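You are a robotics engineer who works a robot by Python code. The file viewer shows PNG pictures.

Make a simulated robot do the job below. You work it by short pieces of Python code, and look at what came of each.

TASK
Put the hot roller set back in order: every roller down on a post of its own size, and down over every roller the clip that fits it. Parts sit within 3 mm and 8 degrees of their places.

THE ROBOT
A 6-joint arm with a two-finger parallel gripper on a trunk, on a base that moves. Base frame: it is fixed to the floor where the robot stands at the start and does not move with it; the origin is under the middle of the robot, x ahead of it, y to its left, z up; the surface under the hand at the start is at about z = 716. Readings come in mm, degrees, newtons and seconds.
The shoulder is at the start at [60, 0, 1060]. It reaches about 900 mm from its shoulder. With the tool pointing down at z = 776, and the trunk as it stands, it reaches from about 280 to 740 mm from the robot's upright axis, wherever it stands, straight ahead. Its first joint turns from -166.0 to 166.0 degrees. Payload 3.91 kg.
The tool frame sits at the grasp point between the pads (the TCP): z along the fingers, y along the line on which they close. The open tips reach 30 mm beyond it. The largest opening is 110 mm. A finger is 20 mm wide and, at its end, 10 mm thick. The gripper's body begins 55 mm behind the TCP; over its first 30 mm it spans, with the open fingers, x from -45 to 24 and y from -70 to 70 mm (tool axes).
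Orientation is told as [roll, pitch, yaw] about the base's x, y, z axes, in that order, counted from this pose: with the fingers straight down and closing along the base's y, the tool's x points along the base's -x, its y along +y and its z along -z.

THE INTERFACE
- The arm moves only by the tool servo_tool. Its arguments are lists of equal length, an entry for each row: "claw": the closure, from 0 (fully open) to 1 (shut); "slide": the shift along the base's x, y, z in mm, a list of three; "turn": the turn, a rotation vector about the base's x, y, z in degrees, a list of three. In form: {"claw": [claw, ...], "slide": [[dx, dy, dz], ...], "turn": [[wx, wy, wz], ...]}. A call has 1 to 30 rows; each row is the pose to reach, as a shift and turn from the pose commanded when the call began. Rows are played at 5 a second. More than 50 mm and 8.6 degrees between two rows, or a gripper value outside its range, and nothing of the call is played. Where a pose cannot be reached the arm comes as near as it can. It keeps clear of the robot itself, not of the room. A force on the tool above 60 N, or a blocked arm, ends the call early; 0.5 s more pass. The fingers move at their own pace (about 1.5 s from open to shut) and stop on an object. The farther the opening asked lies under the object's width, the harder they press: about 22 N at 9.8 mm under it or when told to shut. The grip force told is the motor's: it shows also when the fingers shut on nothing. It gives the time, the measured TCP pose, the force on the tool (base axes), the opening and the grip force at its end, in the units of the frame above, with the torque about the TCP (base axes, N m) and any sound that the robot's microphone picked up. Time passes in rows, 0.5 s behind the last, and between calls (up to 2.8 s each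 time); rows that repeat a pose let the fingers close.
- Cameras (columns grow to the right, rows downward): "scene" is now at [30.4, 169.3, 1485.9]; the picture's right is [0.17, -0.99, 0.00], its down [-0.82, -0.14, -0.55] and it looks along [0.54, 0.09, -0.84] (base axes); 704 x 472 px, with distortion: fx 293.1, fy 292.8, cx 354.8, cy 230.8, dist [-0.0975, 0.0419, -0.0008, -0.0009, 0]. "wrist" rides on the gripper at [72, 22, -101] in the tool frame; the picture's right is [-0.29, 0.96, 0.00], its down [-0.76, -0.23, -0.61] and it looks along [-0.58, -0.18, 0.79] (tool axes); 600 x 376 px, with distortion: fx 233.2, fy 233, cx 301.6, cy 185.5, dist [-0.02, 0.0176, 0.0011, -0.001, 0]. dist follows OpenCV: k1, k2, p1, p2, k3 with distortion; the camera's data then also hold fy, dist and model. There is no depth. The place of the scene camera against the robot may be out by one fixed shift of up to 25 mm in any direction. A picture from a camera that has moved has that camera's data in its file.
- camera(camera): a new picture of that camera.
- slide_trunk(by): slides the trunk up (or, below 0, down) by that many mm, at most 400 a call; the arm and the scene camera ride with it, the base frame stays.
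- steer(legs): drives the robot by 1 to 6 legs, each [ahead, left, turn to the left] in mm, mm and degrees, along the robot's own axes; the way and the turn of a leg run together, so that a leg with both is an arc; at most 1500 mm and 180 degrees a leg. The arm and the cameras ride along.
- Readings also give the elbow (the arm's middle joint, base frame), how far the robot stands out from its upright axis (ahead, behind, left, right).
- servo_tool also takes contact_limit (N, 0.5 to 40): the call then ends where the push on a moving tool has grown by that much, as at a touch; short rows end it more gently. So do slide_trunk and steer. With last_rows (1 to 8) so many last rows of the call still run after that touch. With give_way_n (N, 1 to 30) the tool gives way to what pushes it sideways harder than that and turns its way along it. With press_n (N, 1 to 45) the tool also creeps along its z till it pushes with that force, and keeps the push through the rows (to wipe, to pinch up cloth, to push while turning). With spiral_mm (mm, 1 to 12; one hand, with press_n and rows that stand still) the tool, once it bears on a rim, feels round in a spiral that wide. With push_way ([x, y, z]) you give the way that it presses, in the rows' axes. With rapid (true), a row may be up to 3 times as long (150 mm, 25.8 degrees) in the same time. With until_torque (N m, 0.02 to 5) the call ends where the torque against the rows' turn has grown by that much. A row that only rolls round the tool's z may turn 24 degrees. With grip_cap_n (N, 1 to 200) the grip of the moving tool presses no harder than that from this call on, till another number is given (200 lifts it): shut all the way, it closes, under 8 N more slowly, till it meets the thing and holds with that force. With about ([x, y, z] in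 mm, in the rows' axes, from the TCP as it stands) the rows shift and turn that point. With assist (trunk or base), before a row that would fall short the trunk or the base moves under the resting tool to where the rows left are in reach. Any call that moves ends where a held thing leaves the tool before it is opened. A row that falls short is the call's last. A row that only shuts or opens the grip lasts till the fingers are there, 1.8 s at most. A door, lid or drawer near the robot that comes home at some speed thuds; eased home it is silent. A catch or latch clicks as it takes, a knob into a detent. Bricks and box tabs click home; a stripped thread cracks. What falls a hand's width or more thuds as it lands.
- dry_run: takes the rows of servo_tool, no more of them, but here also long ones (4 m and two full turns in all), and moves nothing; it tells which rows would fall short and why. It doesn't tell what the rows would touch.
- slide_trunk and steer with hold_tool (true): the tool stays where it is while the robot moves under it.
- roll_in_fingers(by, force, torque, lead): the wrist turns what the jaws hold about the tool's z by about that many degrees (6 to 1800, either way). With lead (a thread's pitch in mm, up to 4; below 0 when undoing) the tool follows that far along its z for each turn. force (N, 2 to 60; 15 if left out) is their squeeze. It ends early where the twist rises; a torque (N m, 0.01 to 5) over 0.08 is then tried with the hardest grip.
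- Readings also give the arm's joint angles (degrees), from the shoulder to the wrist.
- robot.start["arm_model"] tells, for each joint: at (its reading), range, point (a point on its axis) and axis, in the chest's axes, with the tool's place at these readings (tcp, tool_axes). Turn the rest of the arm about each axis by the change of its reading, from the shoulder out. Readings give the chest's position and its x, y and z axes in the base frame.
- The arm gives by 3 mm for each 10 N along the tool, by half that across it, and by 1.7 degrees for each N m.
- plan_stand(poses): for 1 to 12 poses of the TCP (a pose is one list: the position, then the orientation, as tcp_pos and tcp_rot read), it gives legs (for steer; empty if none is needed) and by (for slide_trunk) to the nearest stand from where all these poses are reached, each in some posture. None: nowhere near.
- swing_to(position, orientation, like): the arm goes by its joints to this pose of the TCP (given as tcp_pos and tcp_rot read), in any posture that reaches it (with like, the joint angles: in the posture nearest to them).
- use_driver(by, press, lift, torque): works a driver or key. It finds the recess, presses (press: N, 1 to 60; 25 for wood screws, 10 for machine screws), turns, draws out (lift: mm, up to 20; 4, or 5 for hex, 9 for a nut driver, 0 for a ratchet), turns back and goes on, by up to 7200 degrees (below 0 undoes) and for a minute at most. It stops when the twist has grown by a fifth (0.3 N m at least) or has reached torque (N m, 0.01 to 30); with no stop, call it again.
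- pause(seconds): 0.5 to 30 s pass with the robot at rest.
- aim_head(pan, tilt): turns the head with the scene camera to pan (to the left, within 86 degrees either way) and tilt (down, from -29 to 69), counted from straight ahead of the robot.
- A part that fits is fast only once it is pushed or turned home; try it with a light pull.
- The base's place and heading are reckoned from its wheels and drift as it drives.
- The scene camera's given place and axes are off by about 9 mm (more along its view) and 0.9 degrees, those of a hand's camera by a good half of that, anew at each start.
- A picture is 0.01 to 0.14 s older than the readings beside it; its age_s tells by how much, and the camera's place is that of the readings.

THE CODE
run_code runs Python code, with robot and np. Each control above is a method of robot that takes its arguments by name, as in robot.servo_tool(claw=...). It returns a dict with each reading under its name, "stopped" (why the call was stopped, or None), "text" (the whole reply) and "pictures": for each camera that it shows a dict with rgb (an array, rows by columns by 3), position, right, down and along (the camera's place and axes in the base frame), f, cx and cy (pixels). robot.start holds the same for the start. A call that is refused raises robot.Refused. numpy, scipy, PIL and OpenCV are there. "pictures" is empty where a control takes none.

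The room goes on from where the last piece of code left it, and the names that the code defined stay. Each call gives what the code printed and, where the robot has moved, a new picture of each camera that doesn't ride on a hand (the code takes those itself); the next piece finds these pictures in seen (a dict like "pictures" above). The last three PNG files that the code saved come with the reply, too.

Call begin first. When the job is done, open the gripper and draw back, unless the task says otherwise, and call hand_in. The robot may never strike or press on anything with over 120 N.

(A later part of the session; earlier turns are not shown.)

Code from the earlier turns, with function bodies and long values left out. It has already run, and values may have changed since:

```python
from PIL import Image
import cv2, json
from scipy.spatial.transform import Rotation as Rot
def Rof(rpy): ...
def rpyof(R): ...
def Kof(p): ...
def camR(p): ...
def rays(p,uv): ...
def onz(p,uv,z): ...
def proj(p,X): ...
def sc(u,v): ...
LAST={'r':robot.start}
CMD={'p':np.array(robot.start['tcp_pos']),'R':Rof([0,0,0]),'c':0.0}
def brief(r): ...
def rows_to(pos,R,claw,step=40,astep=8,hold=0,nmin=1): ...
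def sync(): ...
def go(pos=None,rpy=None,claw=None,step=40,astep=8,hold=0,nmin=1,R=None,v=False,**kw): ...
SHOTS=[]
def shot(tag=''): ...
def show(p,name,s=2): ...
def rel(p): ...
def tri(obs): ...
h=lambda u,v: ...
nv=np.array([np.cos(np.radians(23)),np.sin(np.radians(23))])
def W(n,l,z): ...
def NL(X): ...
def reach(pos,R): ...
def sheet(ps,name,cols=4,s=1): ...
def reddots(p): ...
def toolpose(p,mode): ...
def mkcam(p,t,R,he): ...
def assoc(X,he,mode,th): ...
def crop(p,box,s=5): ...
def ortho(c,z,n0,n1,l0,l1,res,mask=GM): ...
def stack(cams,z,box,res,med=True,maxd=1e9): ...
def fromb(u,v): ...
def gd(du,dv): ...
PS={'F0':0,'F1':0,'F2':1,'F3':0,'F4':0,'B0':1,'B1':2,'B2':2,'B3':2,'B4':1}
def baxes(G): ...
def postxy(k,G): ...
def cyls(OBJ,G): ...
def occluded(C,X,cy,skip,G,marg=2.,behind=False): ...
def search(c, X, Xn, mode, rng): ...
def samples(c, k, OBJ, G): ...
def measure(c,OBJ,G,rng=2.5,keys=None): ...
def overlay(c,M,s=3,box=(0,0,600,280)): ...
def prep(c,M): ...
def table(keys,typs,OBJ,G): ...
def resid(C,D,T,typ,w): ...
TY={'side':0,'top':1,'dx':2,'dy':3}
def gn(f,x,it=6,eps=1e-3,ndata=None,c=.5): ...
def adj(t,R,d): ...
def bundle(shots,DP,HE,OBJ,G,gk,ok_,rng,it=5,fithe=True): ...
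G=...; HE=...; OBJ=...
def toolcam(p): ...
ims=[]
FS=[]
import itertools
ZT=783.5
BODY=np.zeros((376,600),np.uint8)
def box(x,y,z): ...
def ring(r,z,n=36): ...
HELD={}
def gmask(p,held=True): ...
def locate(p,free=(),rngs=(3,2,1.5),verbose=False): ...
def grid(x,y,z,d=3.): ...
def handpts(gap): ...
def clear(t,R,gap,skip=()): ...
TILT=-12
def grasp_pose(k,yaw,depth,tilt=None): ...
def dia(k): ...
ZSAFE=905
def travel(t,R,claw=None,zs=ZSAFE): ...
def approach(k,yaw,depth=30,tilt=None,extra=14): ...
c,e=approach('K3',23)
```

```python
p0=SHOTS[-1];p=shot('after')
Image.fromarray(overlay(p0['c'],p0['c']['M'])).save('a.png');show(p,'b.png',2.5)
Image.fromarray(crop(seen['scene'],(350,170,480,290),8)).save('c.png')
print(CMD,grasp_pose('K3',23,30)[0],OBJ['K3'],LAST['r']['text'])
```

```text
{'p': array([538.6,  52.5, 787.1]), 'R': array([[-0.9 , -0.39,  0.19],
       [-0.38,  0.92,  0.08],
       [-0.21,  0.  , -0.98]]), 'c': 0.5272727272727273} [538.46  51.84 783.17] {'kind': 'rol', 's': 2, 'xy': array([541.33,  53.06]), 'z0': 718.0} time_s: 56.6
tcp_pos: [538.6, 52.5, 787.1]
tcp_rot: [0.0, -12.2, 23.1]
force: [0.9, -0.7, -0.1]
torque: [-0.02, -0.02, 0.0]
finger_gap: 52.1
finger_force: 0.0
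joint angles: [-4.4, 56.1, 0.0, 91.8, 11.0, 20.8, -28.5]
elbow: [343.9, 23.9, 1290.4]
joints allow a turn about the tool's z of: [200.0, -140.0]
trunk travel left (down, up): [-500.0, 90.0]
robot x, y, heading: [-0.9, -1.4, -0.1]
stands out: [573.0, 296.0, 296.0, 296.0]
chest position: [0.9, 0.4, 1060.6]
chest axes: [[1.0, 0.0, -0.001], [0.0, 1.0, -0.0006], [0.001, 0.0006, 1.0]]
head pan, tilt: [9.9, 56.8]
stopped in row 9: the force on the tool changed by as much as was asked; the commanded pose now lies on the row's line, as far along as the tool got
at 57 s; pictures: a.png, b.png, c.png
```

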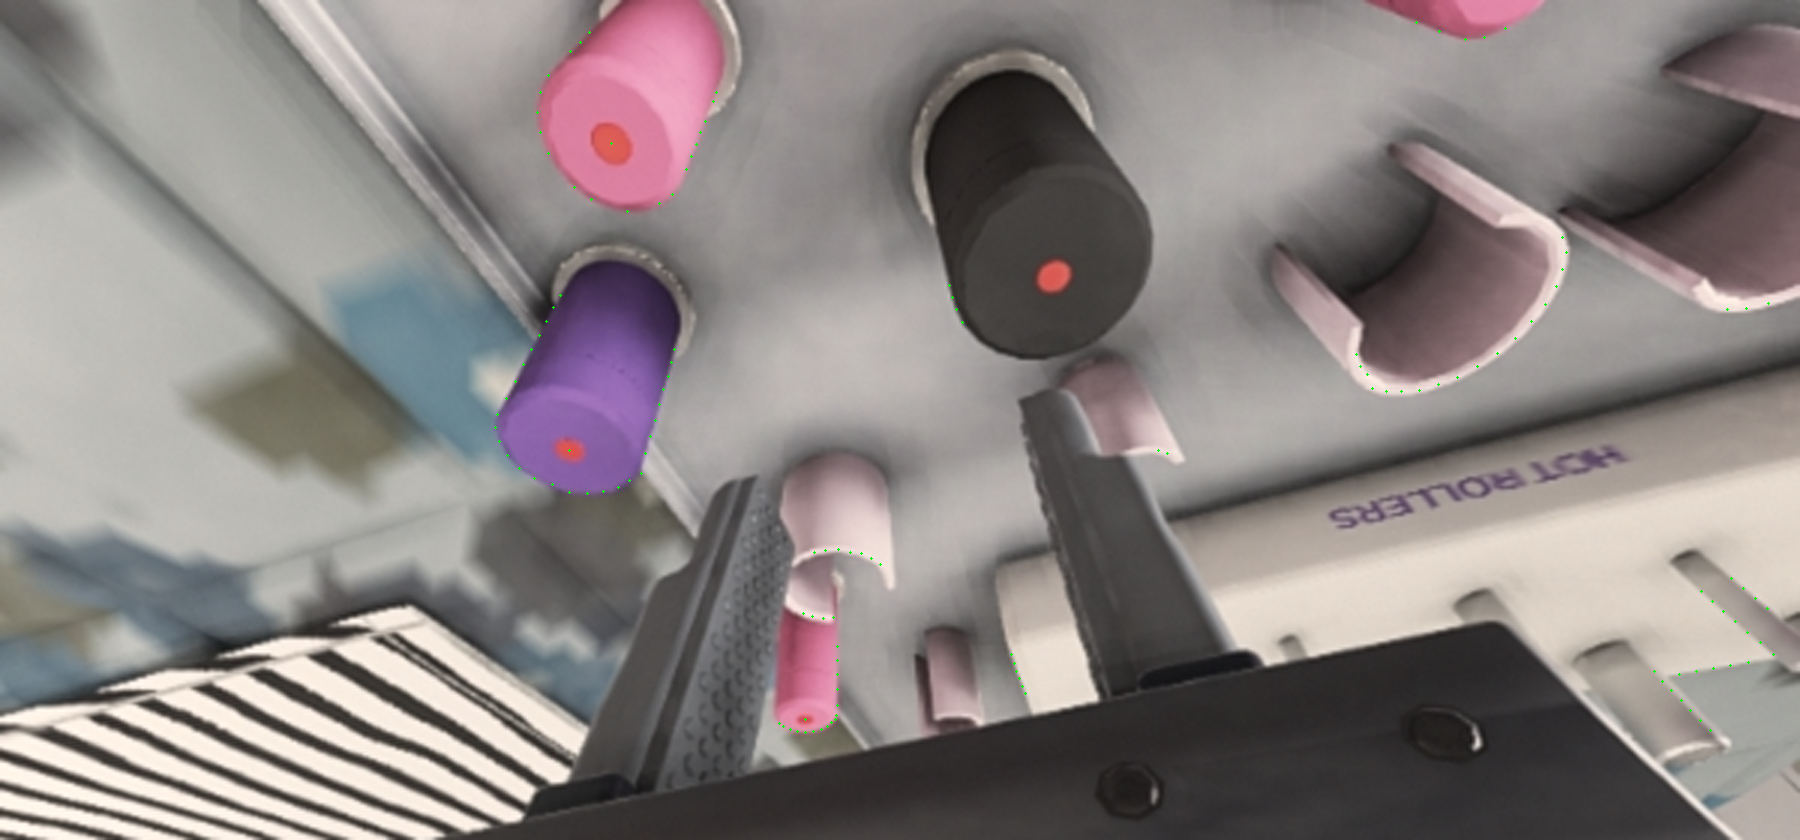

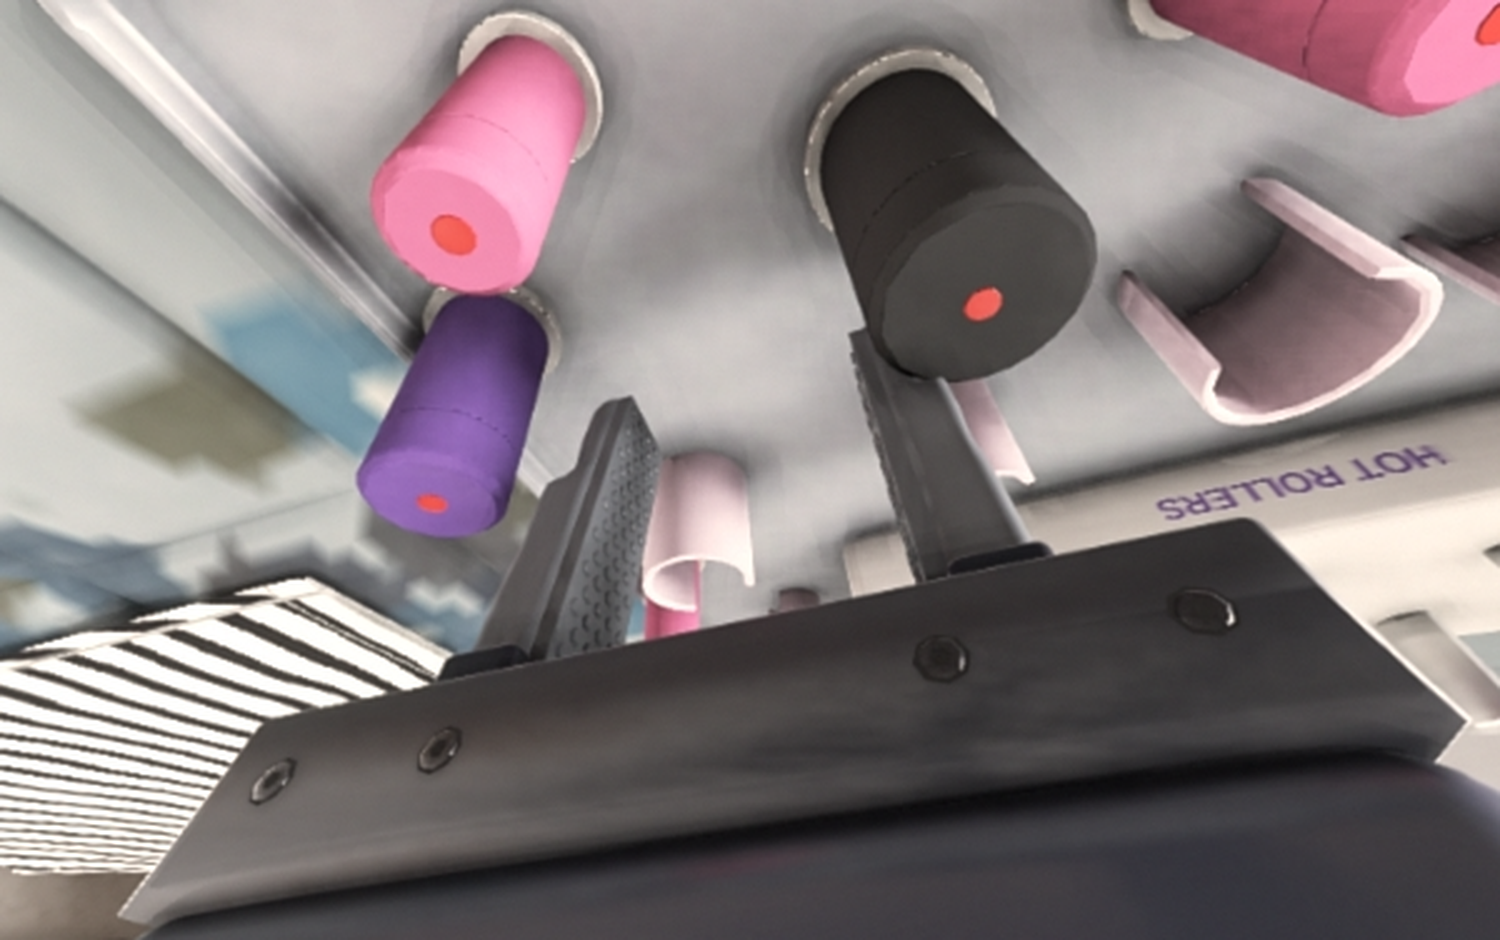

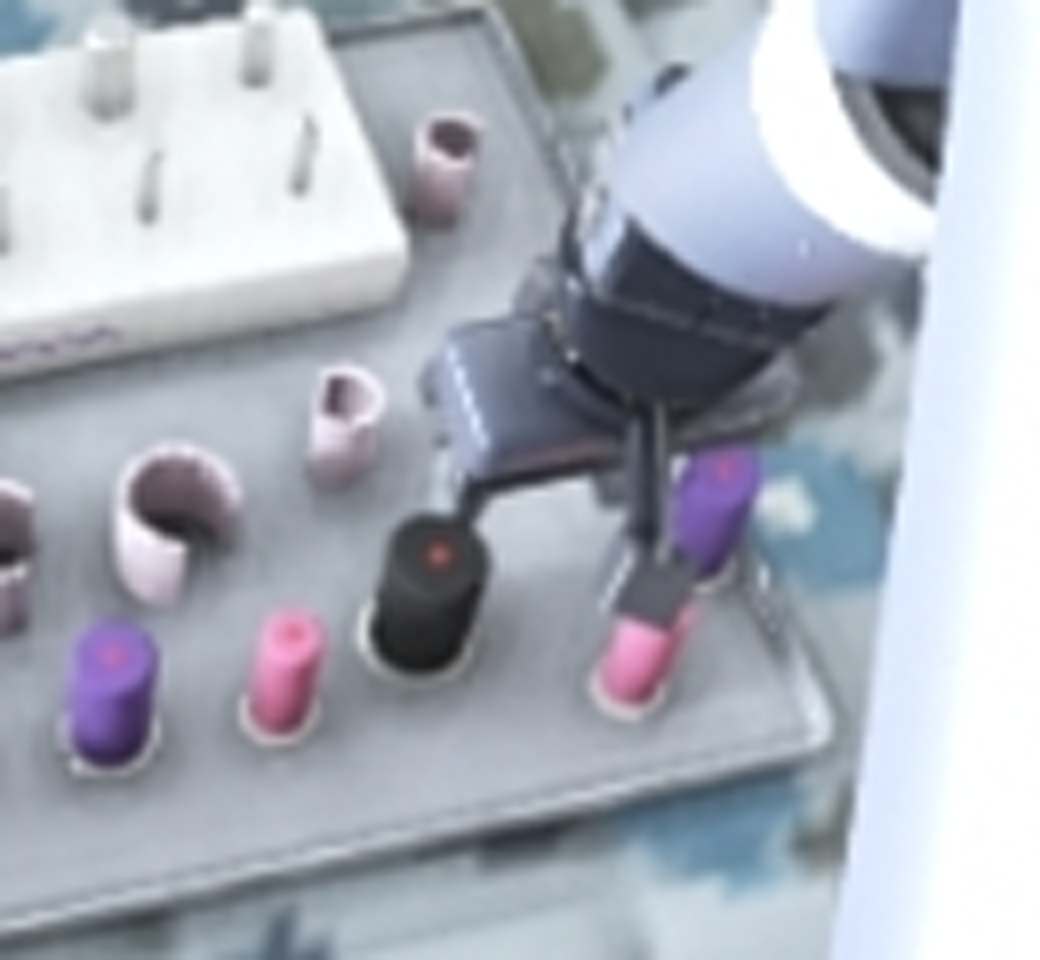

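```python
for q in(p0,p):
    c=locate(q,verbose=True);print([NL(X) for X in onz(c,c['dots'][:,:2],G['zd'])])
r=go(CMD['p']+[0,0,60]+np.r_[nv*2,0],step=8,v=True)
r=go(W(540,-100,900),[0,10,23],hold=1)
p=shot('check');c=locate(p,verbose=True);print(np.array([NL(X) for X in onz(c,c['dots'][:,:2],G['zd'])]))
Image.fromarray(overlay(c,c['M'])).save('a.png')
for q in SHOTS[-8:-3]:
    print(q['tag'],NL(q['tcp']))
```

```text
loc n 142 med 0.26 d [ 0.64 -0.3   0.79 -0.17  0.05 -0.03] free [] true-cmd [ 0.81  1.22 -0.36] [-0.15  0.37  0.1 ]
[array([ 441.64, -179.77,  784.2 ]), array([481.17, -58.98, 784.2 ]), array([ 446.99, -193.01,  784.2 ]), array([ 448.45, -194.18,  784.2 ]), array([ 454.38, -186.72,  784.2 ]), array([ 498.5, -124. ,  784.2]), array([ 502.98, -230.03,  784.2 ]), array([ 586.45, -215.62,  784.2 ]), array([ 613.8 , -231.66,  784.2 ]), array([ 630.91, -230.23,  784.2 ])]
  loc n 102 med 0.18 d [-0.17 -0.15 -0.64 -0.03  0.04  0.02] free [] true-cmd [-0.27 -1.26 -0.94] [-0.06 -0.01 -0.  ]
[array([467.51, -71.01, 784.2 ]), array([468.7 , -70.55, 784.2 ]), array([ 439.51, -175.36,  784.2 ]), array([ 437.82, -164.28,  784.2 ]), array([ 445.89, -161.85,  784.2 ]), array([ 454.3 , -186.72,  784.2 ]), array([ 492.05, -114.28,  784.2 ]), array([ 503.02, -230.06,  784.2 ]), array([ 568.26, -207.23,  784.2 ]), array([ 578.74, -212.61,  784.2 ])]
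t=58.7 pos=[538.9, 52.6, 844.9] rot=[0.0, -12.2, 23.1] F=[0.3, -0.1, 0.0] T=[-0.01, -0.03, 0.01] gap=52.1 ff=0.0 stop=None
  loc n 198 med 0.22 d [ 0.77  0.04 -0.6  -0.09 -0.07 -0.05] free [] true-cmd [ 0.72 -1.8  -1.97] [-0.13 -0.04 -0.11]
[[ 478.49    8.95  784.2 ]
 [ 472.49  -54.35  784.2 ]
 [ 475.79  -66.    784.2 ]
 [ 480.24  -62.14  784.2 ]
 [ 482.93  -59.84  784.2 ]
 [ 454.27 -186.79  784.2 ]
 [ 492.04 -114.49  784.2 ]
 [ 502.66 -229.98  784.2 ]]
survey [689.72  -1.3  901.1 ]
fing [691.09   5.51 931.1 ]
fing [690.65   6.78 930.7 ]
fing [690.71   6.65 930.5 ]
fing [690.85   6.48 930.2 ]
at 60 s; pictures: scene, a.png
```

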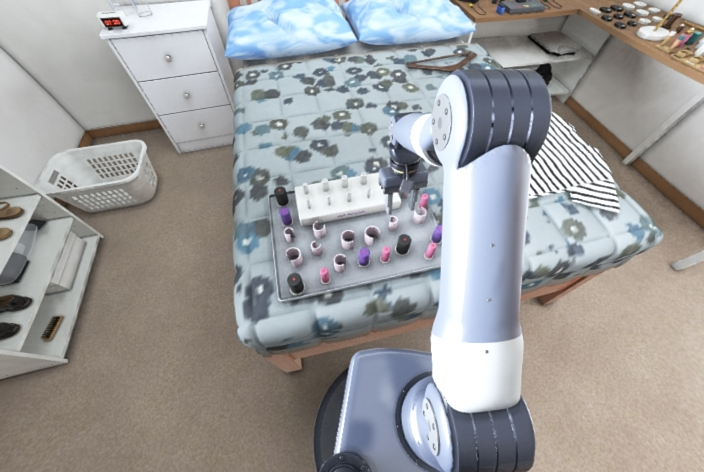

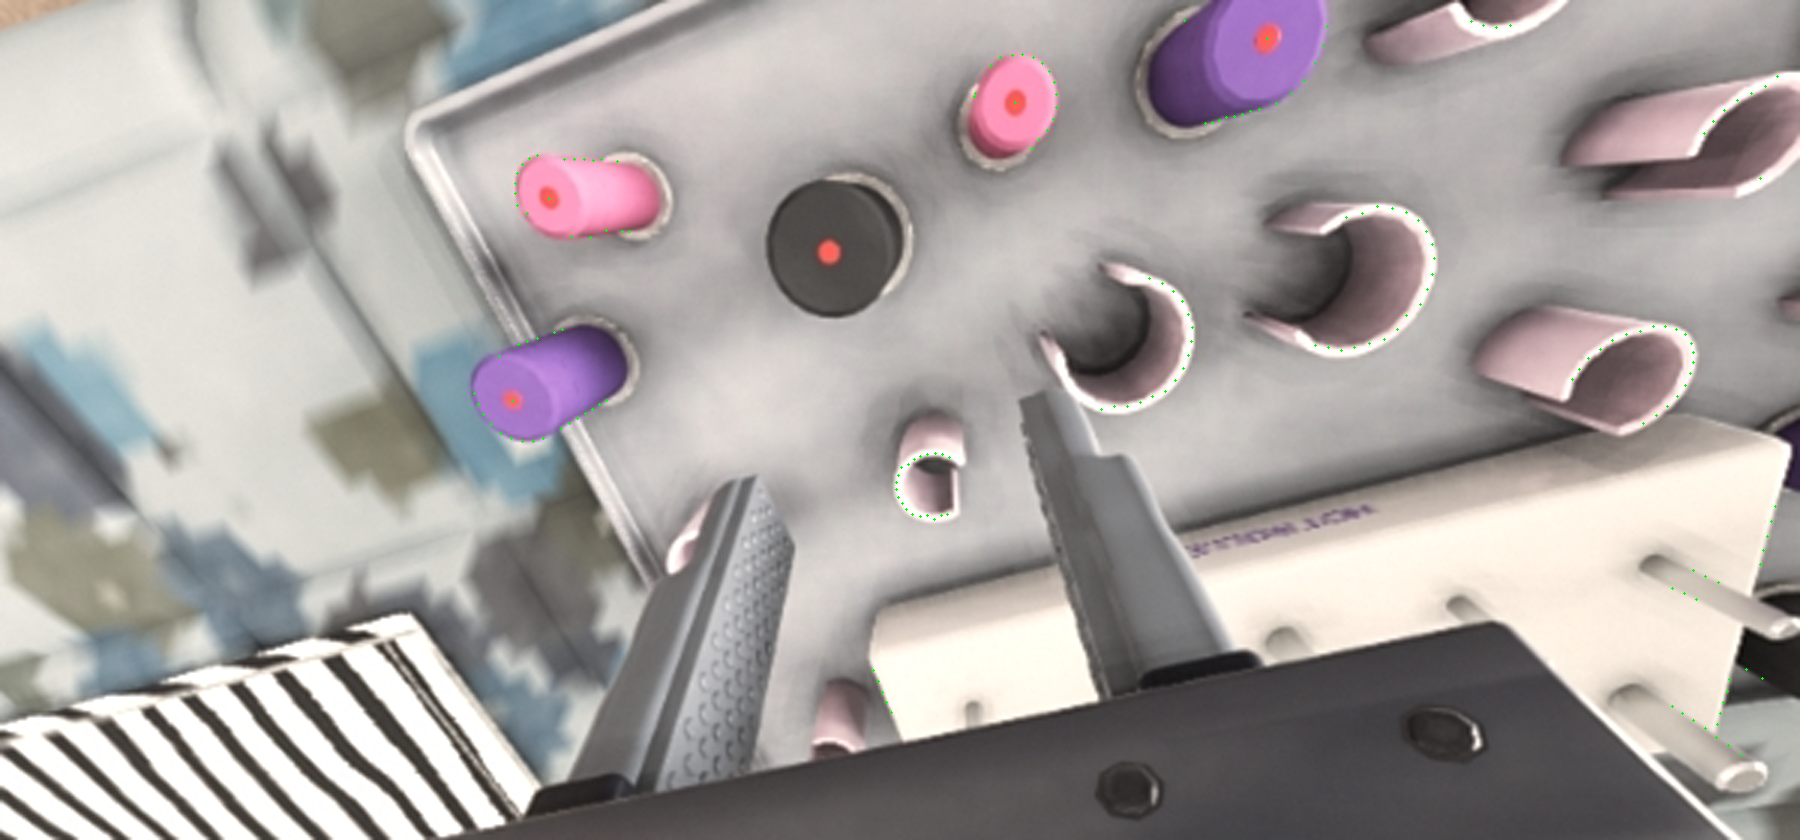

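```python
OBJ['K3']['xy']=W(492.04,-114.45,0)[:2]
def support(c,keys=None):
    # share of the visible model edge points of each object that have an image edge within ~1 px
    O={a:dict(b) for a,b in OBJ.items()}
    for a,xy in c.get('free',{}).items(): O[a]['xy']=xy
    cy=cyls(O,G);out={}
    for k in keys or [k for k in O if not O[k].get('held')]:
        n=g=0
        for typ,X,T,N,mode,ms in samples(c,k,O,G):
            cc=(X-c['position'])@camR(c);ok=(cc[:,2]>30)&(np.hypot(cc[:,0],cc[:,1])<1.6*cc[:,2])
            uv=proj(c,X);t=proj(c,X+T*.1)-uv;t/=np.linalg.norm(t,axis=1)[:,None];nn=np.c_[-t[:,1],t[:,0]]
            nn*=np.sign(((proj(c,X+N*.1)-uv)*nn).sum(1))[:,None]
            ok&=(uv[:,0]>5)&(uv[:,0]<594)&(uv[:,1]>5)&(uv[:,1]<370)
            ui=np.clip(uv.round().astype(int),0,[599,375]);ok&=c['mask'][ui[:,1],ui[:,0]]==0
            ok&=~occluded(c['position'],X,cy,{k,*O.get(k,{}).get('with',())}|({'base'} if k in PS else set()),G,2.)
            if not ok.any(): continue
            f,o2,st=search(c,uv[ok],nn[ok],mode,2.5);n+=ok.sum();g+=(o2&(st>ms)&(np.linalg.norm(f-uv[ok],axis=1)<1.3)).sum()
        if n>=4: out[k]=(int(g),int(n))
    return out
def verify(c,k):
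    s=support(c);bad={a:v for a,v in s.items() if v[0]<.5*v[1] and v[1]>=8}
    print('  support',k,s.get(k),'bad',bad)
    assert k in s and s[k][0]>=max(7,.6*s[k][1]),'target not seen where expected'
    near=[a for a in bad if np.linalg.norm(OBJ[a]['xy']-OBJ[k]['xy'])<90 and bad[a][0]<.3*bad[a][1]]
    assert not near,('neighbour not seen',near)
def approach(k,yaw,depth=30,tilt=None,extra=14):
    t,R=grasp_pose(k,yaw,depth,tilt);g=dia(k)+extra
    cl=clear(t,R,g,(k,));print('approach',k,'clear',cl);assert cl[0][0]>2.5 and cl[1][0]>6
    ok,tx=reach(t,R);assert ok,tx
    travel(t,R,1-g/110)
    up=np.array([0,0,depth+(16. if OBJ[k]['kind']=='rol' else 26.)])
    r=go(t+up,step=20,hold=1);assert not r['stopped']
    c=locate(shot(k),[k],verbose=True);verify(c,k);OBJ[k]['xy']=c['free'][k]
    t,R=grasp_pose(k,yaw,depth,tilt)
    e=t+up-c['t'];assert np.linalg.norm(e)<8,e
    Rc=R@c['R'].T@CMD['R'] if np.linalg.norm(Rot.from_matrix(R@c['R'].T).as_rotvec(degrees=True))>.45 else CMD['R']
    r=go(CMD['p']+e-up,R=Rc,step=5,contact_limit=3.5);assert not r['stopped']
    c=locate(shot(k),[k],verbose=True);e=t-c['t'];e[:2]+=c['free'][k]-OBJ[k]['xy'];print('  err tool',R.T@e,support(c,[k]))
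    return c,e
print(support(c))
print([(y,clear(*grasp_pose('K3',y,30),52,('K3',))) for y in(23,0,-22,45,68)])
c,e=approach('K3',0)
Image.fromarray(overlay(c,c['M'])).save('a.png')
```

```text
{'V2': (15, 15), 'P2': (17, 30), 'V3': (21, 29), 'P4': (16, 28), 'K3': (31, 31), 's2': (8, 9), 's3': (20, 20), 'm1': (20, 20), 'm2': (4, 5), 'l2': (19, 20), 'l3': (16, 16)}
[(23, [(8.7, 'P2'), (48.4, 'P4')]), (0, [(17.4, 'P2'), (48.4, 'P2')]), (-22, [(29.1, 'P4'), (48.9, 'P2')]), (45, [(10.7, 'P2'), (50.0, 'P4')]), (68, [(14.4, 'P2'), (54.8, 'V3')])]
approach K3 clear [(17.4, 'P2'), (48.4, 'P2')]
  loc n 151 med 0.16 d [ 0.59 -0.14  0.1  -0.16 -0.03 -0.01] free [-0.4   0.27] true-cmd [ 0.35 -0.97 -1.03] [ 0.03  0.07 -0.32]
  support K3 (29, 29) bad {}
  loc n 100 med 0.18 d [ 0.04  0.01  0.13 -0.09  0.05  0.07] free [ 0.25 -0.11] true-cmd [-0.86 -2.44 -1.69] [ 0.1   0.24 -0.28]
  err tool [-1.56  1.36 -0.35] {'K3': (27, 27)}
at 65 s; pictures: scene, a.png
```

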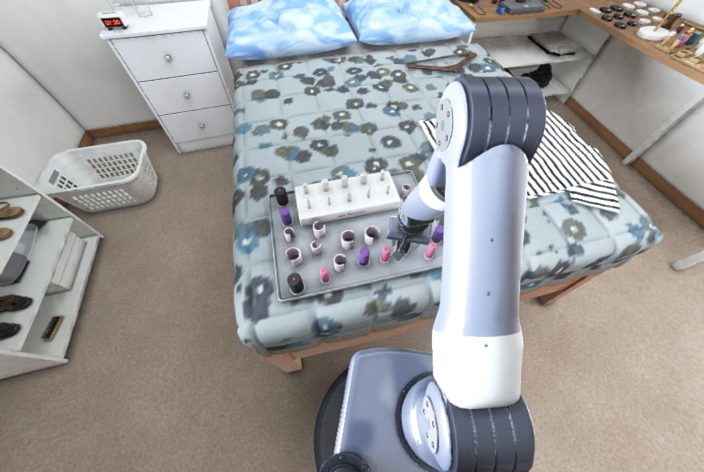

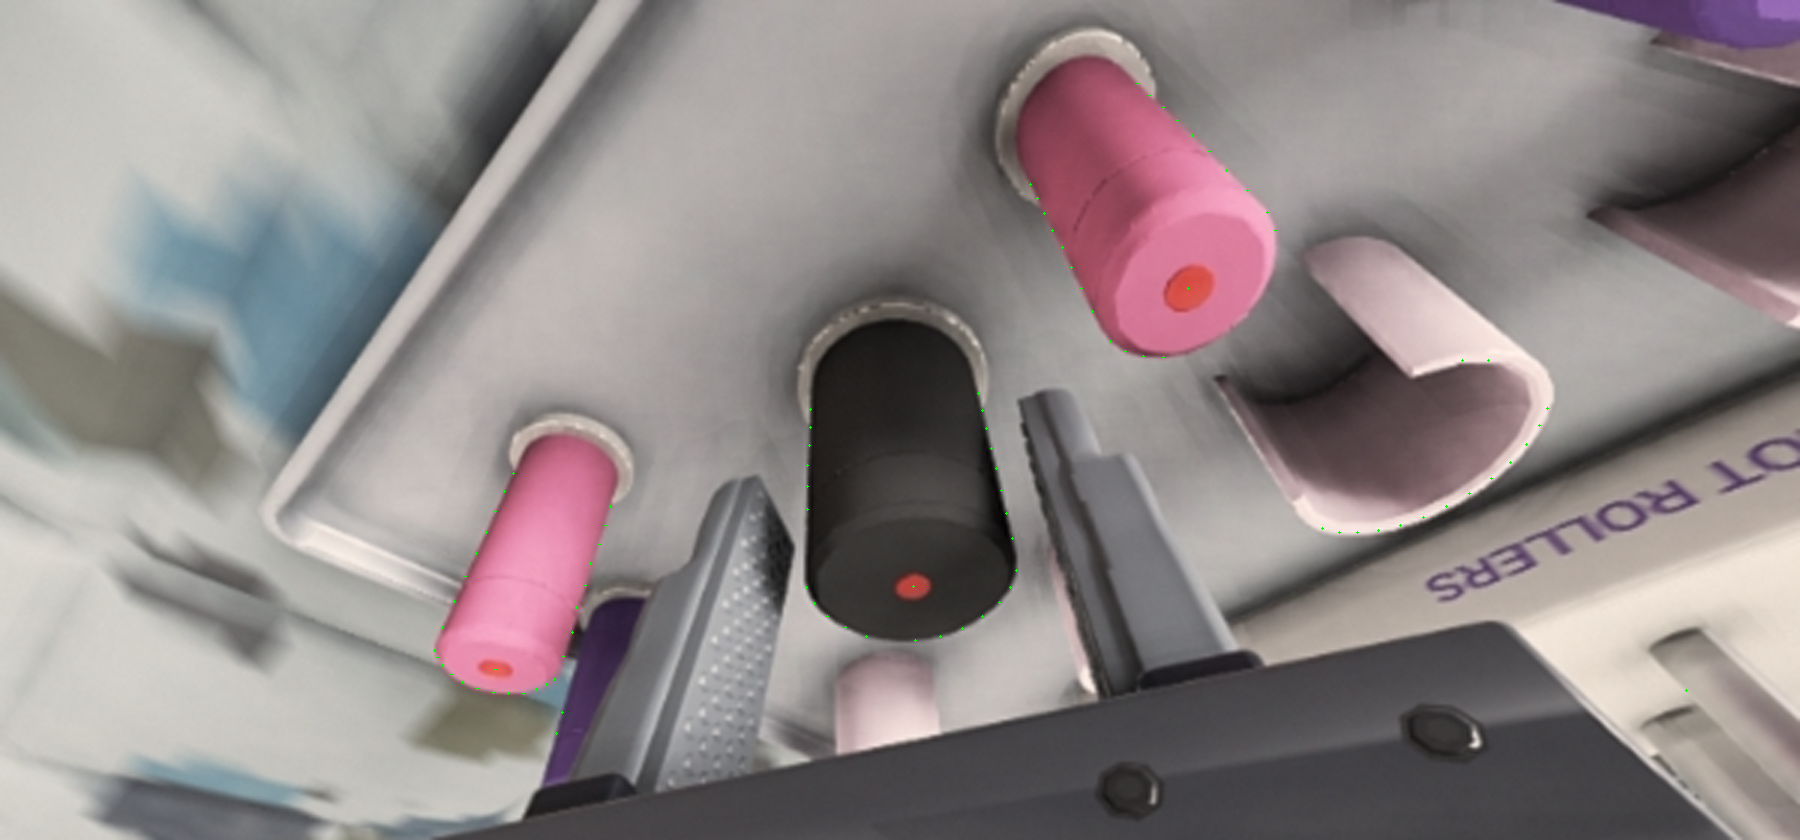

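```python
def circ_edge_z(c,xy,r,z,half=60):
    d=c['position'][:2]-xy;a=np.arctan2(d[1],d[0])+np.radians(np.linspace(-half,half,25));N=np.c_[np.cos(a),np.sin(a),0*a];X=np.r_[xy,z]+r*N
    uv=proj(c,X);n=proj(c,X+N*.1)-uv;n/=np.linalg.norm(n,axis=1)[:,None];f,ok,st=search(c,uv,n,'col',2.5)
    D=rays(c,f[ok]);C=c['position'];v=C[:2]-xy;A=(D[:,:2]**2).sum(1);B=D[:,:2]@v;t=(-B-np.sqrt(B*B-A*(v@v-r*r)))/A
    return np.nanmedian(C[2]+t*D[:,2])
print('junction',circ_edge_z(c,c['free']['K3'],19,722),circ_edge_z(c,OBJ['P2']['xy'],11,722),circ_edge_z(c,OBJ['P4']['xy'],11,722))
print('flange',circ_edge_z(c,c['free']['K3'],22,719),circ_edge_z(c,OBJ['P2']['xy'],14,719),circ_edge_z(c,OBJ['P4']['xy'],14,719))
def close_on(k,e,cap=12):
    if np.linalg.norm(e[:2])>.8: go(CMD['p']+e*[.8,.8,0],hold=1)
    r=go(claw=1,hold=3,grip_cap_n=cap,v=True)
    return r
r=close_on('K3',e)
r=robot.pause(seconds=.6);LAST['r']=r;print(brief(r))
p=shot('grasp');c=locate(p,['K3'],verbose=True)
print(c['R'].T@(np.r_[c['free']['K3'],ZT-15]-c['t']))
Image.fromarray(overlay(c,c['M'])).save('a.png')
```

```text
code19:5: RuntimeWarning: invalid value encountered in sqrt
  D=rays(c,f[ok]);C=c['position'];v=C[:2]-xy;A=(D[:,:2]**2).sum(1);B=D[:,:2]@v;t=(-B-np.sqrt(B*B-A*(v@v-r*r)))/A
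junction 720.3261073896098 726.6014535817978 720.3071093209534
flange 718.5943738488734 720.2225781118698 720.8561075550269
t=67.7 pos=[493.7, 86.4, 782.0] rot=[0.2, -12.3, -0.3] F=[0.8, 0.1, 2.2] T=[0.04, -0.03, -0.01] gap=37.4 ff=10.9 stop=None
t=68.3 pos=[493.6, 86.4, 782.0] rot=[0.2, -12.3, -0.3] F=[0.2, -0.1, 2.4] T=[0.0, -0.03, -0.01] gap=37.4 ff=10.7 stop=None
  loc n 90 med 0.21 d [ 0.59  0.39  0.75 -0.09  0.08 -0.04] free [-0.3   0.68] true-cmd [-0.69 -1.93 -1.14] [ 0.11 -0.18 -0.4 ]
[ 0.44  0.55 14.8 ]
at 68 s; pictures: scene, a.png
```

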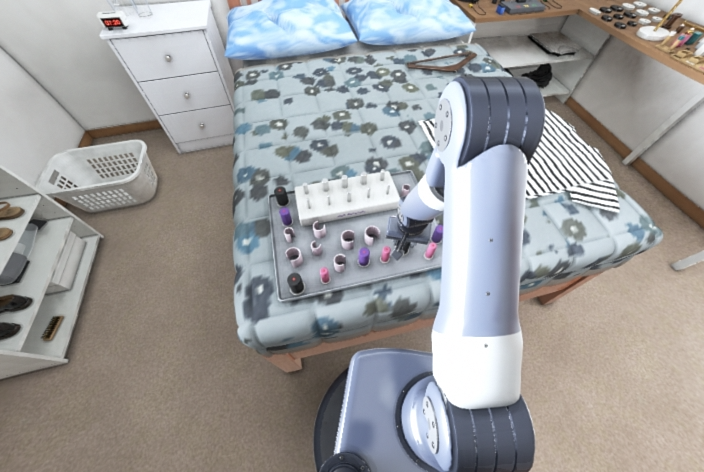

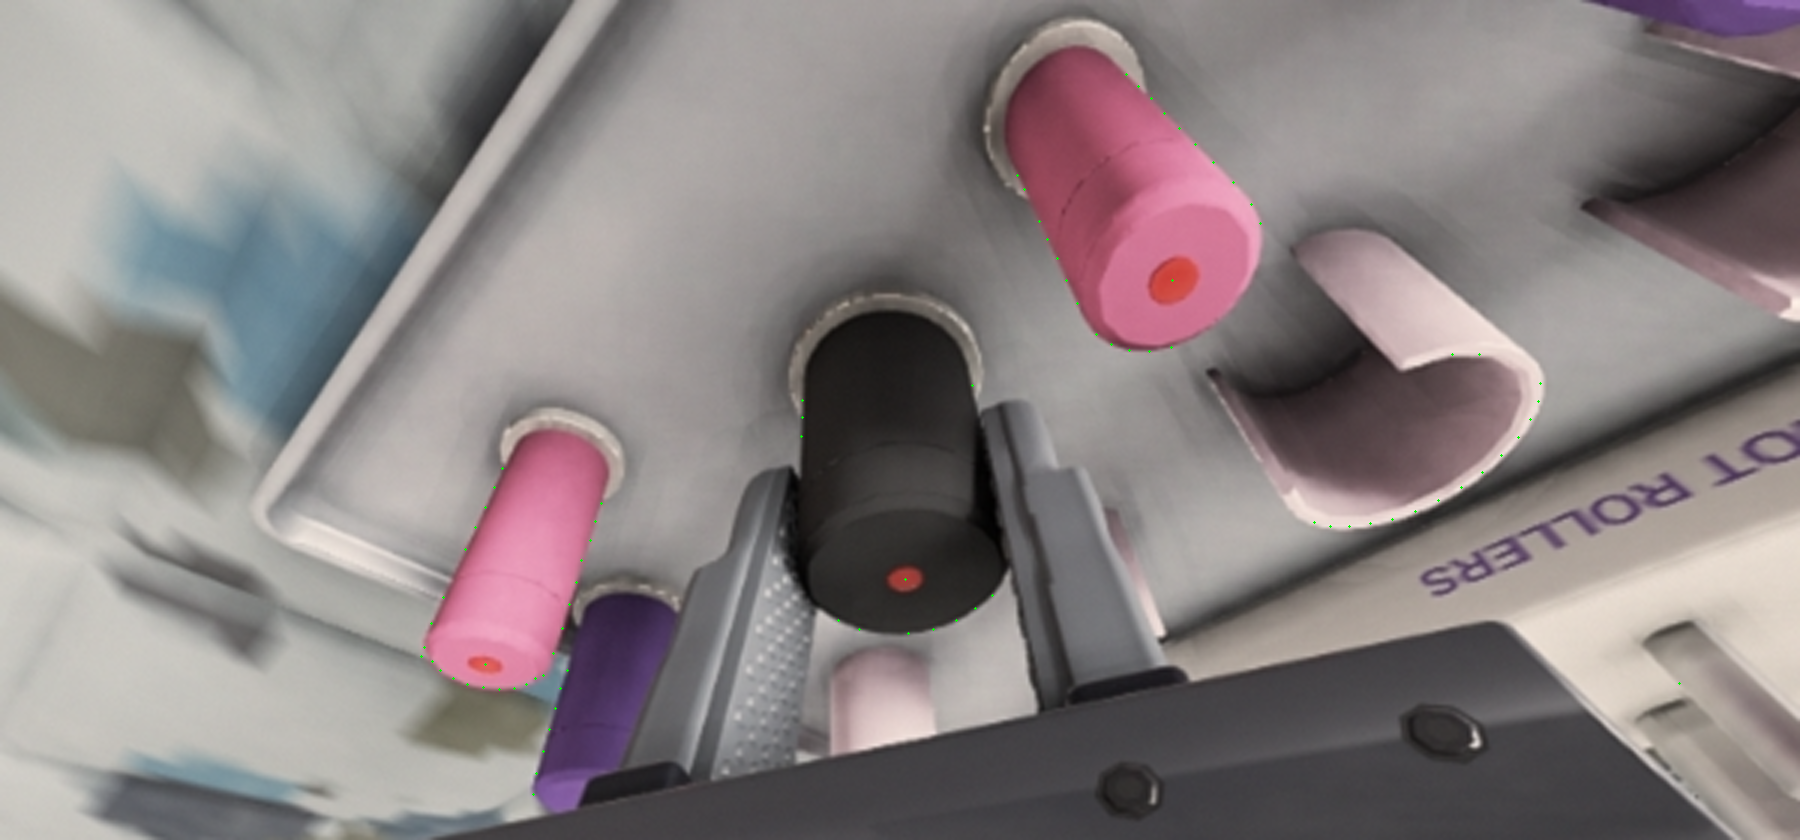

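```python
Z0=718.0;ZJ=720.3;YC=0.5
def grasp_pose(k,yaw,depth,tilt=None):
    o=OBJ[k];R=Rof([0,TILT if tilt is None else tilt,yaw]);top=(ZT if o['kind']=='rol' else G['zc'])+o.get('dz',0)
    return np.r_[o['xy'],top-depth/2]-R@[0,YC,30-depth/2],R
def held_meas(p,hp,hR,k,rng):
    # pseudo camera in the frame of the held thing (origin under it at z=Z0)
    c=mkcam(p,np.array([0,0,Z0])-hR.T@hp,hR.T,HE);c['mask']=gmask(p,False);o=dict(OBJ[k]);o.update(xy=np.zeros(2),held=False,dz=0);O={k:o}
    S=samples(c,k,O,G);C=c['position'];a0=np.arctan2(C[1],C[0]);M=[]
    def circ(r,z,a):
        N=np.c_[np.cos(a),np.sin(a),0*a];return np.r_[0,0,z]+r*N,np.c_[-N[:,1],N[:,0],0*a],N
    S=[(s[0],*s[1:],(G['rr%d'%o['s']],G['zr']) if o['kind']=='rol' else (G['rc%d'%o['s']],G['zc'])) for s in S]
    if o['kind']=='rol':
        r=G['rr%d'%o['s']];S.append(('top',*circ(r,ZJ,a0+np.radians(np.linspace(-65,65,19))),'col',12,(r,ZJ)))
    else:
        r=G['rc%d'%o['s']];a=a0+np.radians(np.linspace(-75,75,25));a=a[abs((np.degrees(a)-o['g']+180)%360-180)>58]
        if len(a): S.append(('top',*circ(r+WALL,Z0,a),'col',8,(r+WALL,Z0)))
        a=a0+np.pi+np.radians(np.linspace(-70,70,25));
        L=np.hypot(*C[:2]);da=np.arccos((r+WALL)/L)
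        for aa in(a0-da,a0+da):
            if abs((np.degrees(aa)-o['g']+180)%360-180)>55:
                e=np.array([np.cos(aa),np.sin(aa),0]);X=np.array([np.r_[0,0,z]+(r+WALL)*e for z in np.linspace(Z0+3,G['zc']-4,10)])
                S.append(('side',X,np.tile([0,0,1.],(10,1)),np.tile(e,(10,1)),'col',8,(r+WALL,0)))
    TT=[]
    for typ,X,T,N,mode,ms,(r,z) in S:
        uv=proj(c,X);t=proj(c,X+T*.1)-uv;t/=np.linalg.norm(t,axis=1)[:,None];n=np.c_[-t[:,1],t[:,0]]
        s_=((proj(c,X+N*.1)-uv)*n).sum(1)*10;n*=np.sign(s_)[:,None];ui=np.clip(uv.round().astype(int),0,[599,375]);ok=c['mask'][ui[:,1],ui[:,0]]==0
        if not ok.any():continue
        f,o2,st=search(c,uv[ok],n[ok],mode,rng);o2&=st>ms
        for q,w in zip(f[o2],abs(s_)[ok][o2]): M.append((k,typ,*q,w));TT.append([0,0,r,z,0,0])
    if o['kind']=='rol':
        dots=reddots(p);X=np.r_[0,0,G['zd']]
        if len(dots):
            d=np.linalg.norm(dots[:,:2]-proj(c,X),axis=1)
            if d.min()<rng+2:
                for t_ in('dx','dy'): M.append((k,t_,*dots[d.argmin(),:2],233/np.linalg.norm(X-C)*2));TT.append([0,0,0,G['zd'],0,0])
    return M,np.array(TT)
WALL=1.1
def held_fit(p,sig=(.7,.3,.7,.4,1.),v=True):
    k=HELD['k'];piv=np.array([0,YC,15.])
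    def pose(x):
        Q=Rot.from_rotvec([x[3],x[4],0],degrees=True).as_matrix();return piv+Q@(HELD['p']-piv)+x[:3],Q@HELD['R']
    x=np.zeros(5)
    for rng in(4,2.5,1.5):
        M,T=held_meas(p,*pose(x),k,rng);q=prep(p,M);ty=np.array([TY[t] for t in q['typ']])
        def f(x):
            hp,hR=pose(x);c=mkcam(p,np.array([0,0,Z0])-hR.T@hp,hR.T,HE)
            return np.r_[resid(np.tile(c['position'],(len(ty),1)),q['d']@camR(c).T,T,ty,q['w']),x/np.array(sig)*.6]
        x,r,H=gn(f,x,5,ndata=len(ty))
    hp,hR=pose(x)
    if v: print('  held n',len(ty),'med',np.median(abs(r[:len(ty)])).round(2),'x',x,'bottom shift',hp-HELD['p'])
    return hp,hR,M,x
def take(k,c):
    o=OBJ[k];o['xy']=c['free'][k];HELD.clear()
    HELD.update(k=k,p=c['R'].T@(np.r_[o['xy'],Z0+o.get('dz',0)]-c['t']),R=c['R'].T,r=dia(k)/2,h=(ZT if o['kind']=='rol' else G['zc'])-Z0,yaw=rpyof(c['R'])[2]);o['held']=True
take('K3',c)
HELD['base']=held_fit(p)
r=go(CMD['p']+[0,0,25],step=6,v=True)
p=shot('lift');hf=held_fit(p)
def place_pose(xy,z,yaw):
    R=Rot.from_euler('z',yaw-HELD['yaw'],degrees=True).as_matrix()@HELD['R'].T
    return np.r_[xy,z]-R@HELD['p'],R
t,R=place_pose(postxy('B3',G),G['zp']+8,23);print(t,rpyof(R))
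travel(t,R,zs=905)
r=go(t,step=15,hold=1,v=True)
p=shot('hover');c=locate(p,verbose=True);hf=held_fit(p)
print('bottom err',c['t']+c['R']@HELD['p']-np.r_[postxy('B3',G),G['zp']+8])
Image.fromarray(overlay(c,c['M']+hf[2])).save('a.png')
```

```text
held n 29 med 0.18 x [-0.15  0.    0.05  0.03  0.65] bottom shift [ 0.4  -0.02 -0.08]
t=69.7 pos=[493.8, 86.9, 808.4] rot=[0.2, -12.2, -0.3] F=[0.2, -0.1, -0.9] T=[0.0, -0.01, -0.02] gap=37.4 ff=10.9 stop=None
  held n 24 med 0.33 x [-0.23 -0.01  0.14  0.04  0.53] bottom shift [ 0.23 -0.04  0.04]
[706.29 237.4  880.06] [  0.11 -12.18  23.  ]
t=74.6 pos=[705.5, 237.9, 878.8] rot=[0.1, -12.5, 22.6] F=[-0.1, -0.3, -0.6] T=[0.0, 0.0, 0.01] gap=37.4 ff=10.7 stop=None
code10:101: RuntimeWarning: invalid value encountered in cast
  ui=np.clip(uv.round().astype(int),0,[599,375]);ok&=mask[ui[:,1],ui[:,0]]==0
  loc n 120 med 0.17 d [ 0.01 -0.5   0.42 -0.06 -0.01  0.03] free [] true-cmd [-0.37 -0.04 -1.45] [ 0.01 -0.34 -0.39]
  held n 28 med 0.26 x [-0.12 -0.07  0.24  0.01 -0.54] bottom shift [-0.59 -0.07  0.34]
bottom err [ 0.02 -0.06 -1.44]
at 75 s; pictures: scene, a.png
```

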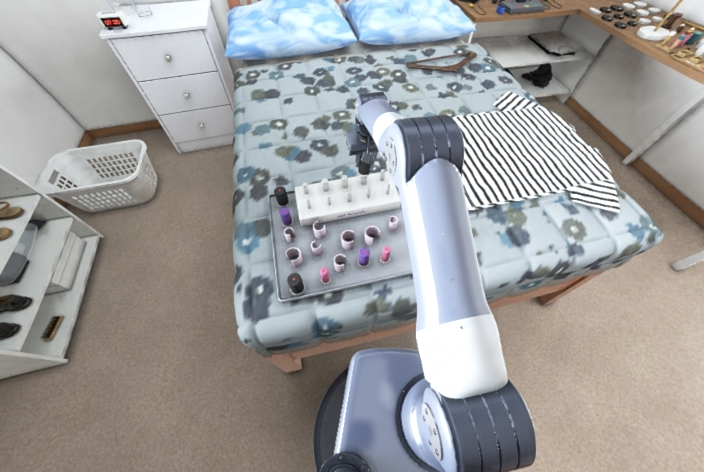

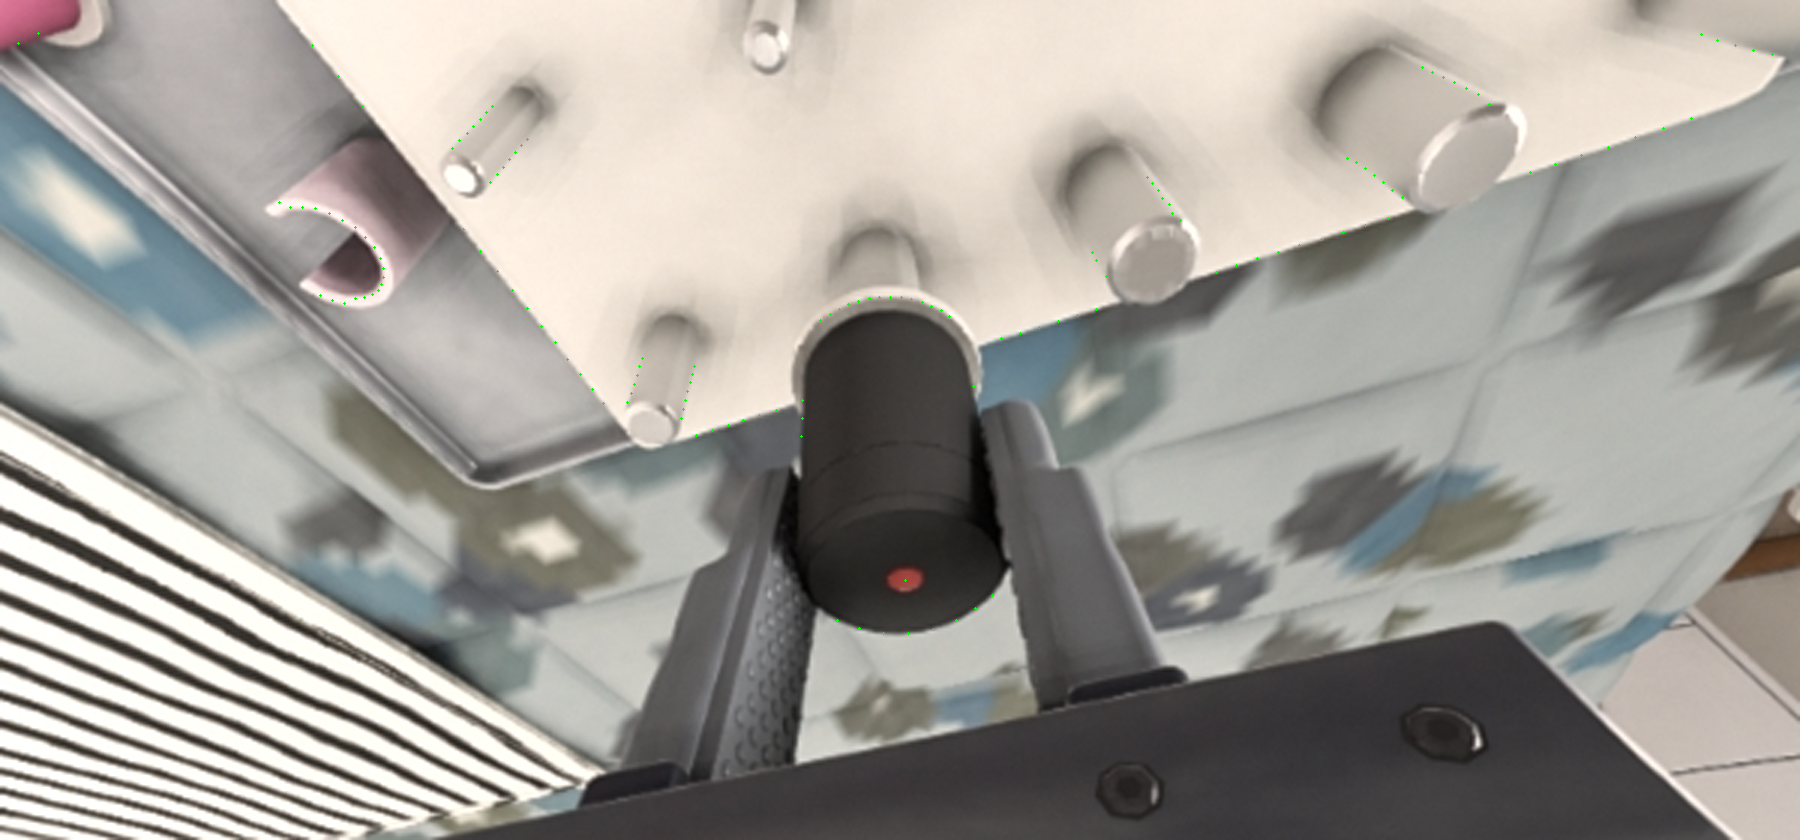

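```python
def drawc(im,c,box,s,xy,r,z,col):
    uv=(proj(c,ring(r,z,72)+np.r_[xy,0])-box[:2]+.5)*s
    for q in uv: cv2.circle(im,tuple(q.round().astype(int)),1,col,-1)
pg=SHOTS[-3];cg=pg['c'];ims=[]
for c_,xy,r_,bx in((cg,OBJ['K3']['xy'],19,(250,80,340,150)),(cg,OBJ['P2']['xy'],11,(315,0,405,70)),(cg,OBJ['P4']['xy'],11,(145,115,235,185)),(mkcam(p,np.array([0,0,Z0])-HELD['R'].T@HELD['p'],HELD['R'].T,HE),np.zeros(2),19,(250,80,340,150))):
    im=crop(c_,bx,9).copy();zj=circ_edge_z(c_,xy,r_,726);print(zj)
    drawc(im,c_,np.array(bx),9,xy,r_,zj,(0,255,0));drawc(im,c_,np.array(bx),9,xy,r_+3.5,zj,(255,0,0));drawc(im,c_,np.array(bx),9,xy,r_+3.5,720,(0,0,255));ims.append(im)
sheet(ims,'a.png',2)
```

```text
727.5507812220544
727.2762631128853
726.2955937408296
727.4566431460842
at 75 s; pictures: a.png
```

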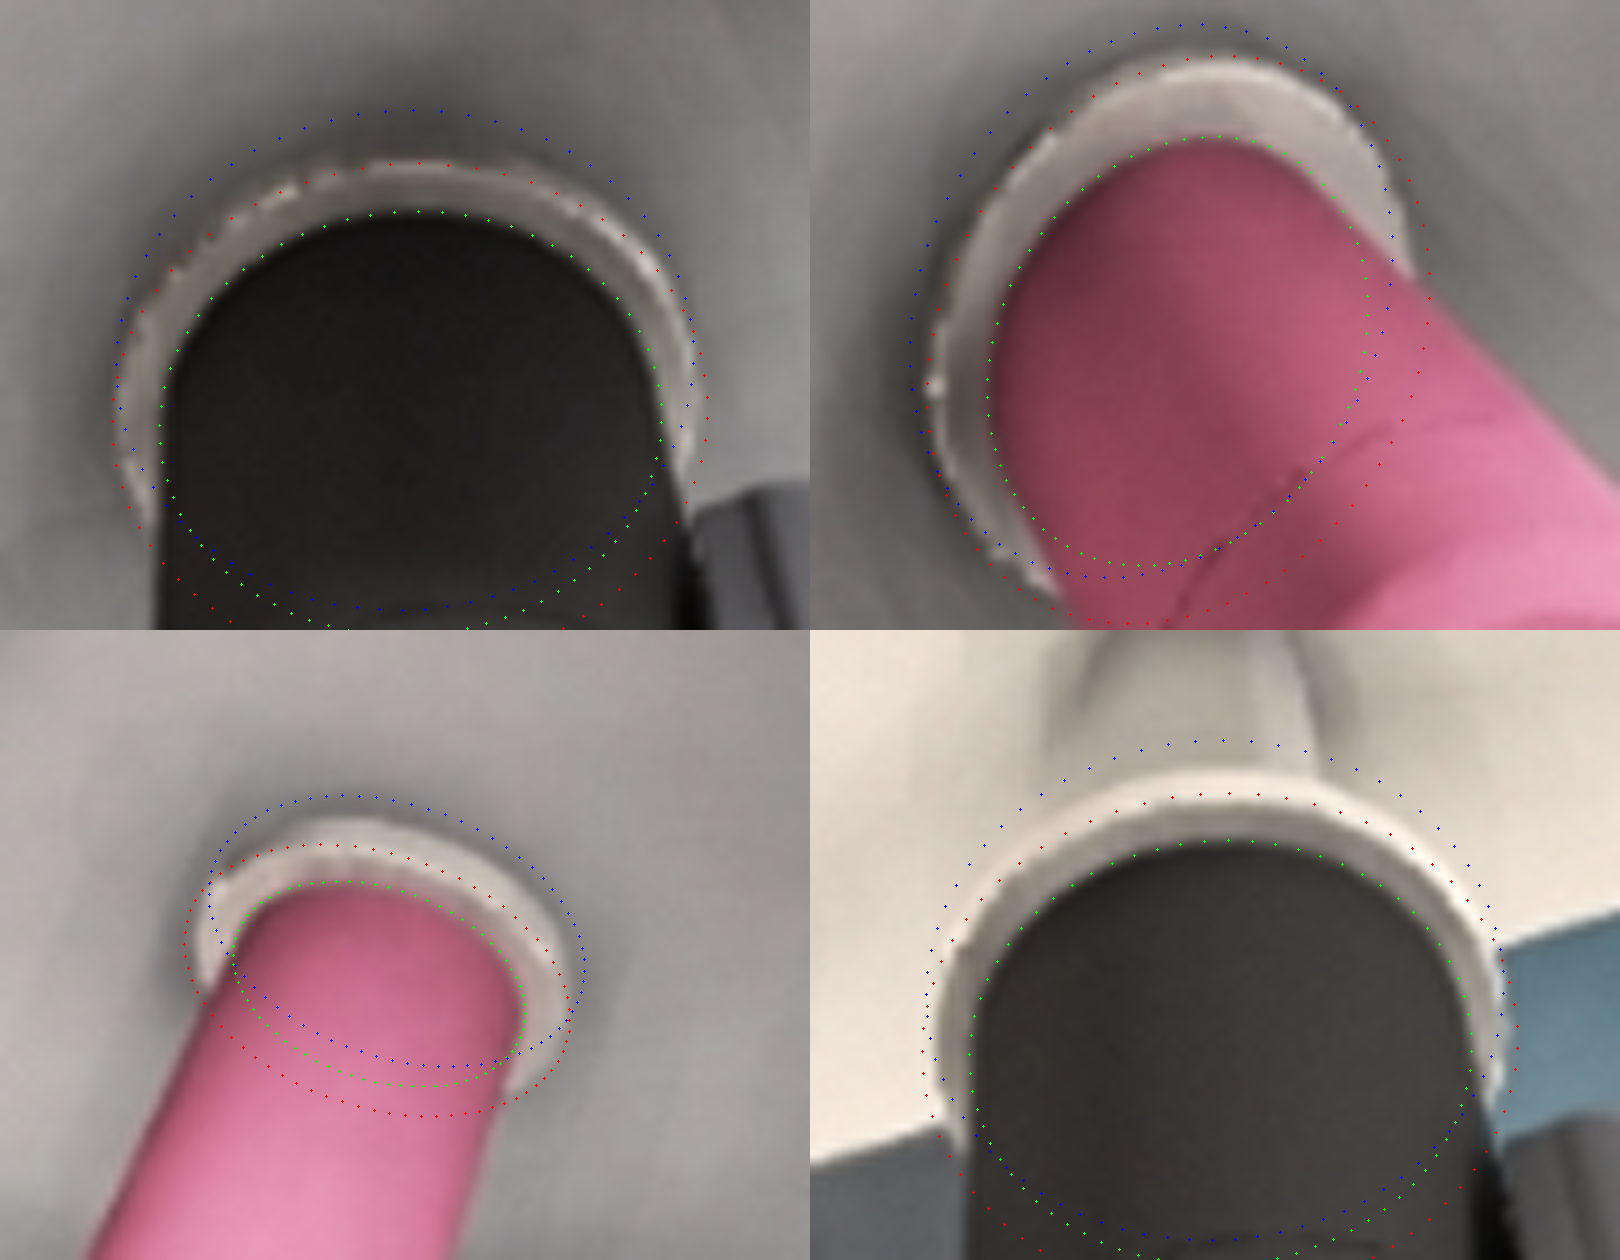

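```python
HELD['p']=HELD['p']+HELD['R']@[0,0,5.];HELD['h']-=5;Z0=723.;ZJ=727.2
hf=held_fit(p)
def bottom(c): return c['t']+c['R']@HELD['p']
b=bottom(c);print(b)
r=go(CMD['p']+[0,0,801-b[2]],step=2,contact_limit=3,v=True)
p=shot('in');c=locate(p,verbose=True);hf=held_fit(p);b=bottom(c);print(b-np.r_[postxy('B3',G),0])
Image.fromarray(overlay(c,c['M']+hf[2])).save('a.png')
```

```text
held n 33 med 0.08 x [-0.06 -0.02  0.11 -0.02  0.2 ] bottom shift [0.09 0.   0.07]
[708.54 238.93 818.56]
t=76.7 pos=[705.1, 236.0, 867.7] rot=[0.2, -12.5, 22.6] F=[-0.6, 0.9, 0.3] T=[0.1, 0.01, -0.04] gap=37.4 ff=10.7 stop=stopped in row 8: the force on the tool changed by as much as was asked; the commanded pose now lies on the row's line, as far along as the tool got
  loc n 114 med 0.14 d [ 0.08  0.31  0.15  0.02 -0.02 -0.01] free [] true-cmd [0.26 0.55 0.65] [-0.06 -0.04 -0.03]
  held n 33 med 0.06 x [-0.09 -0.02  0.08 -0.07  0.24] bottom shift [0.1  0.04 0.04]
[ -0.61  -0.72 808.3 ]
at 77 s; pictures: scene, a.png
```

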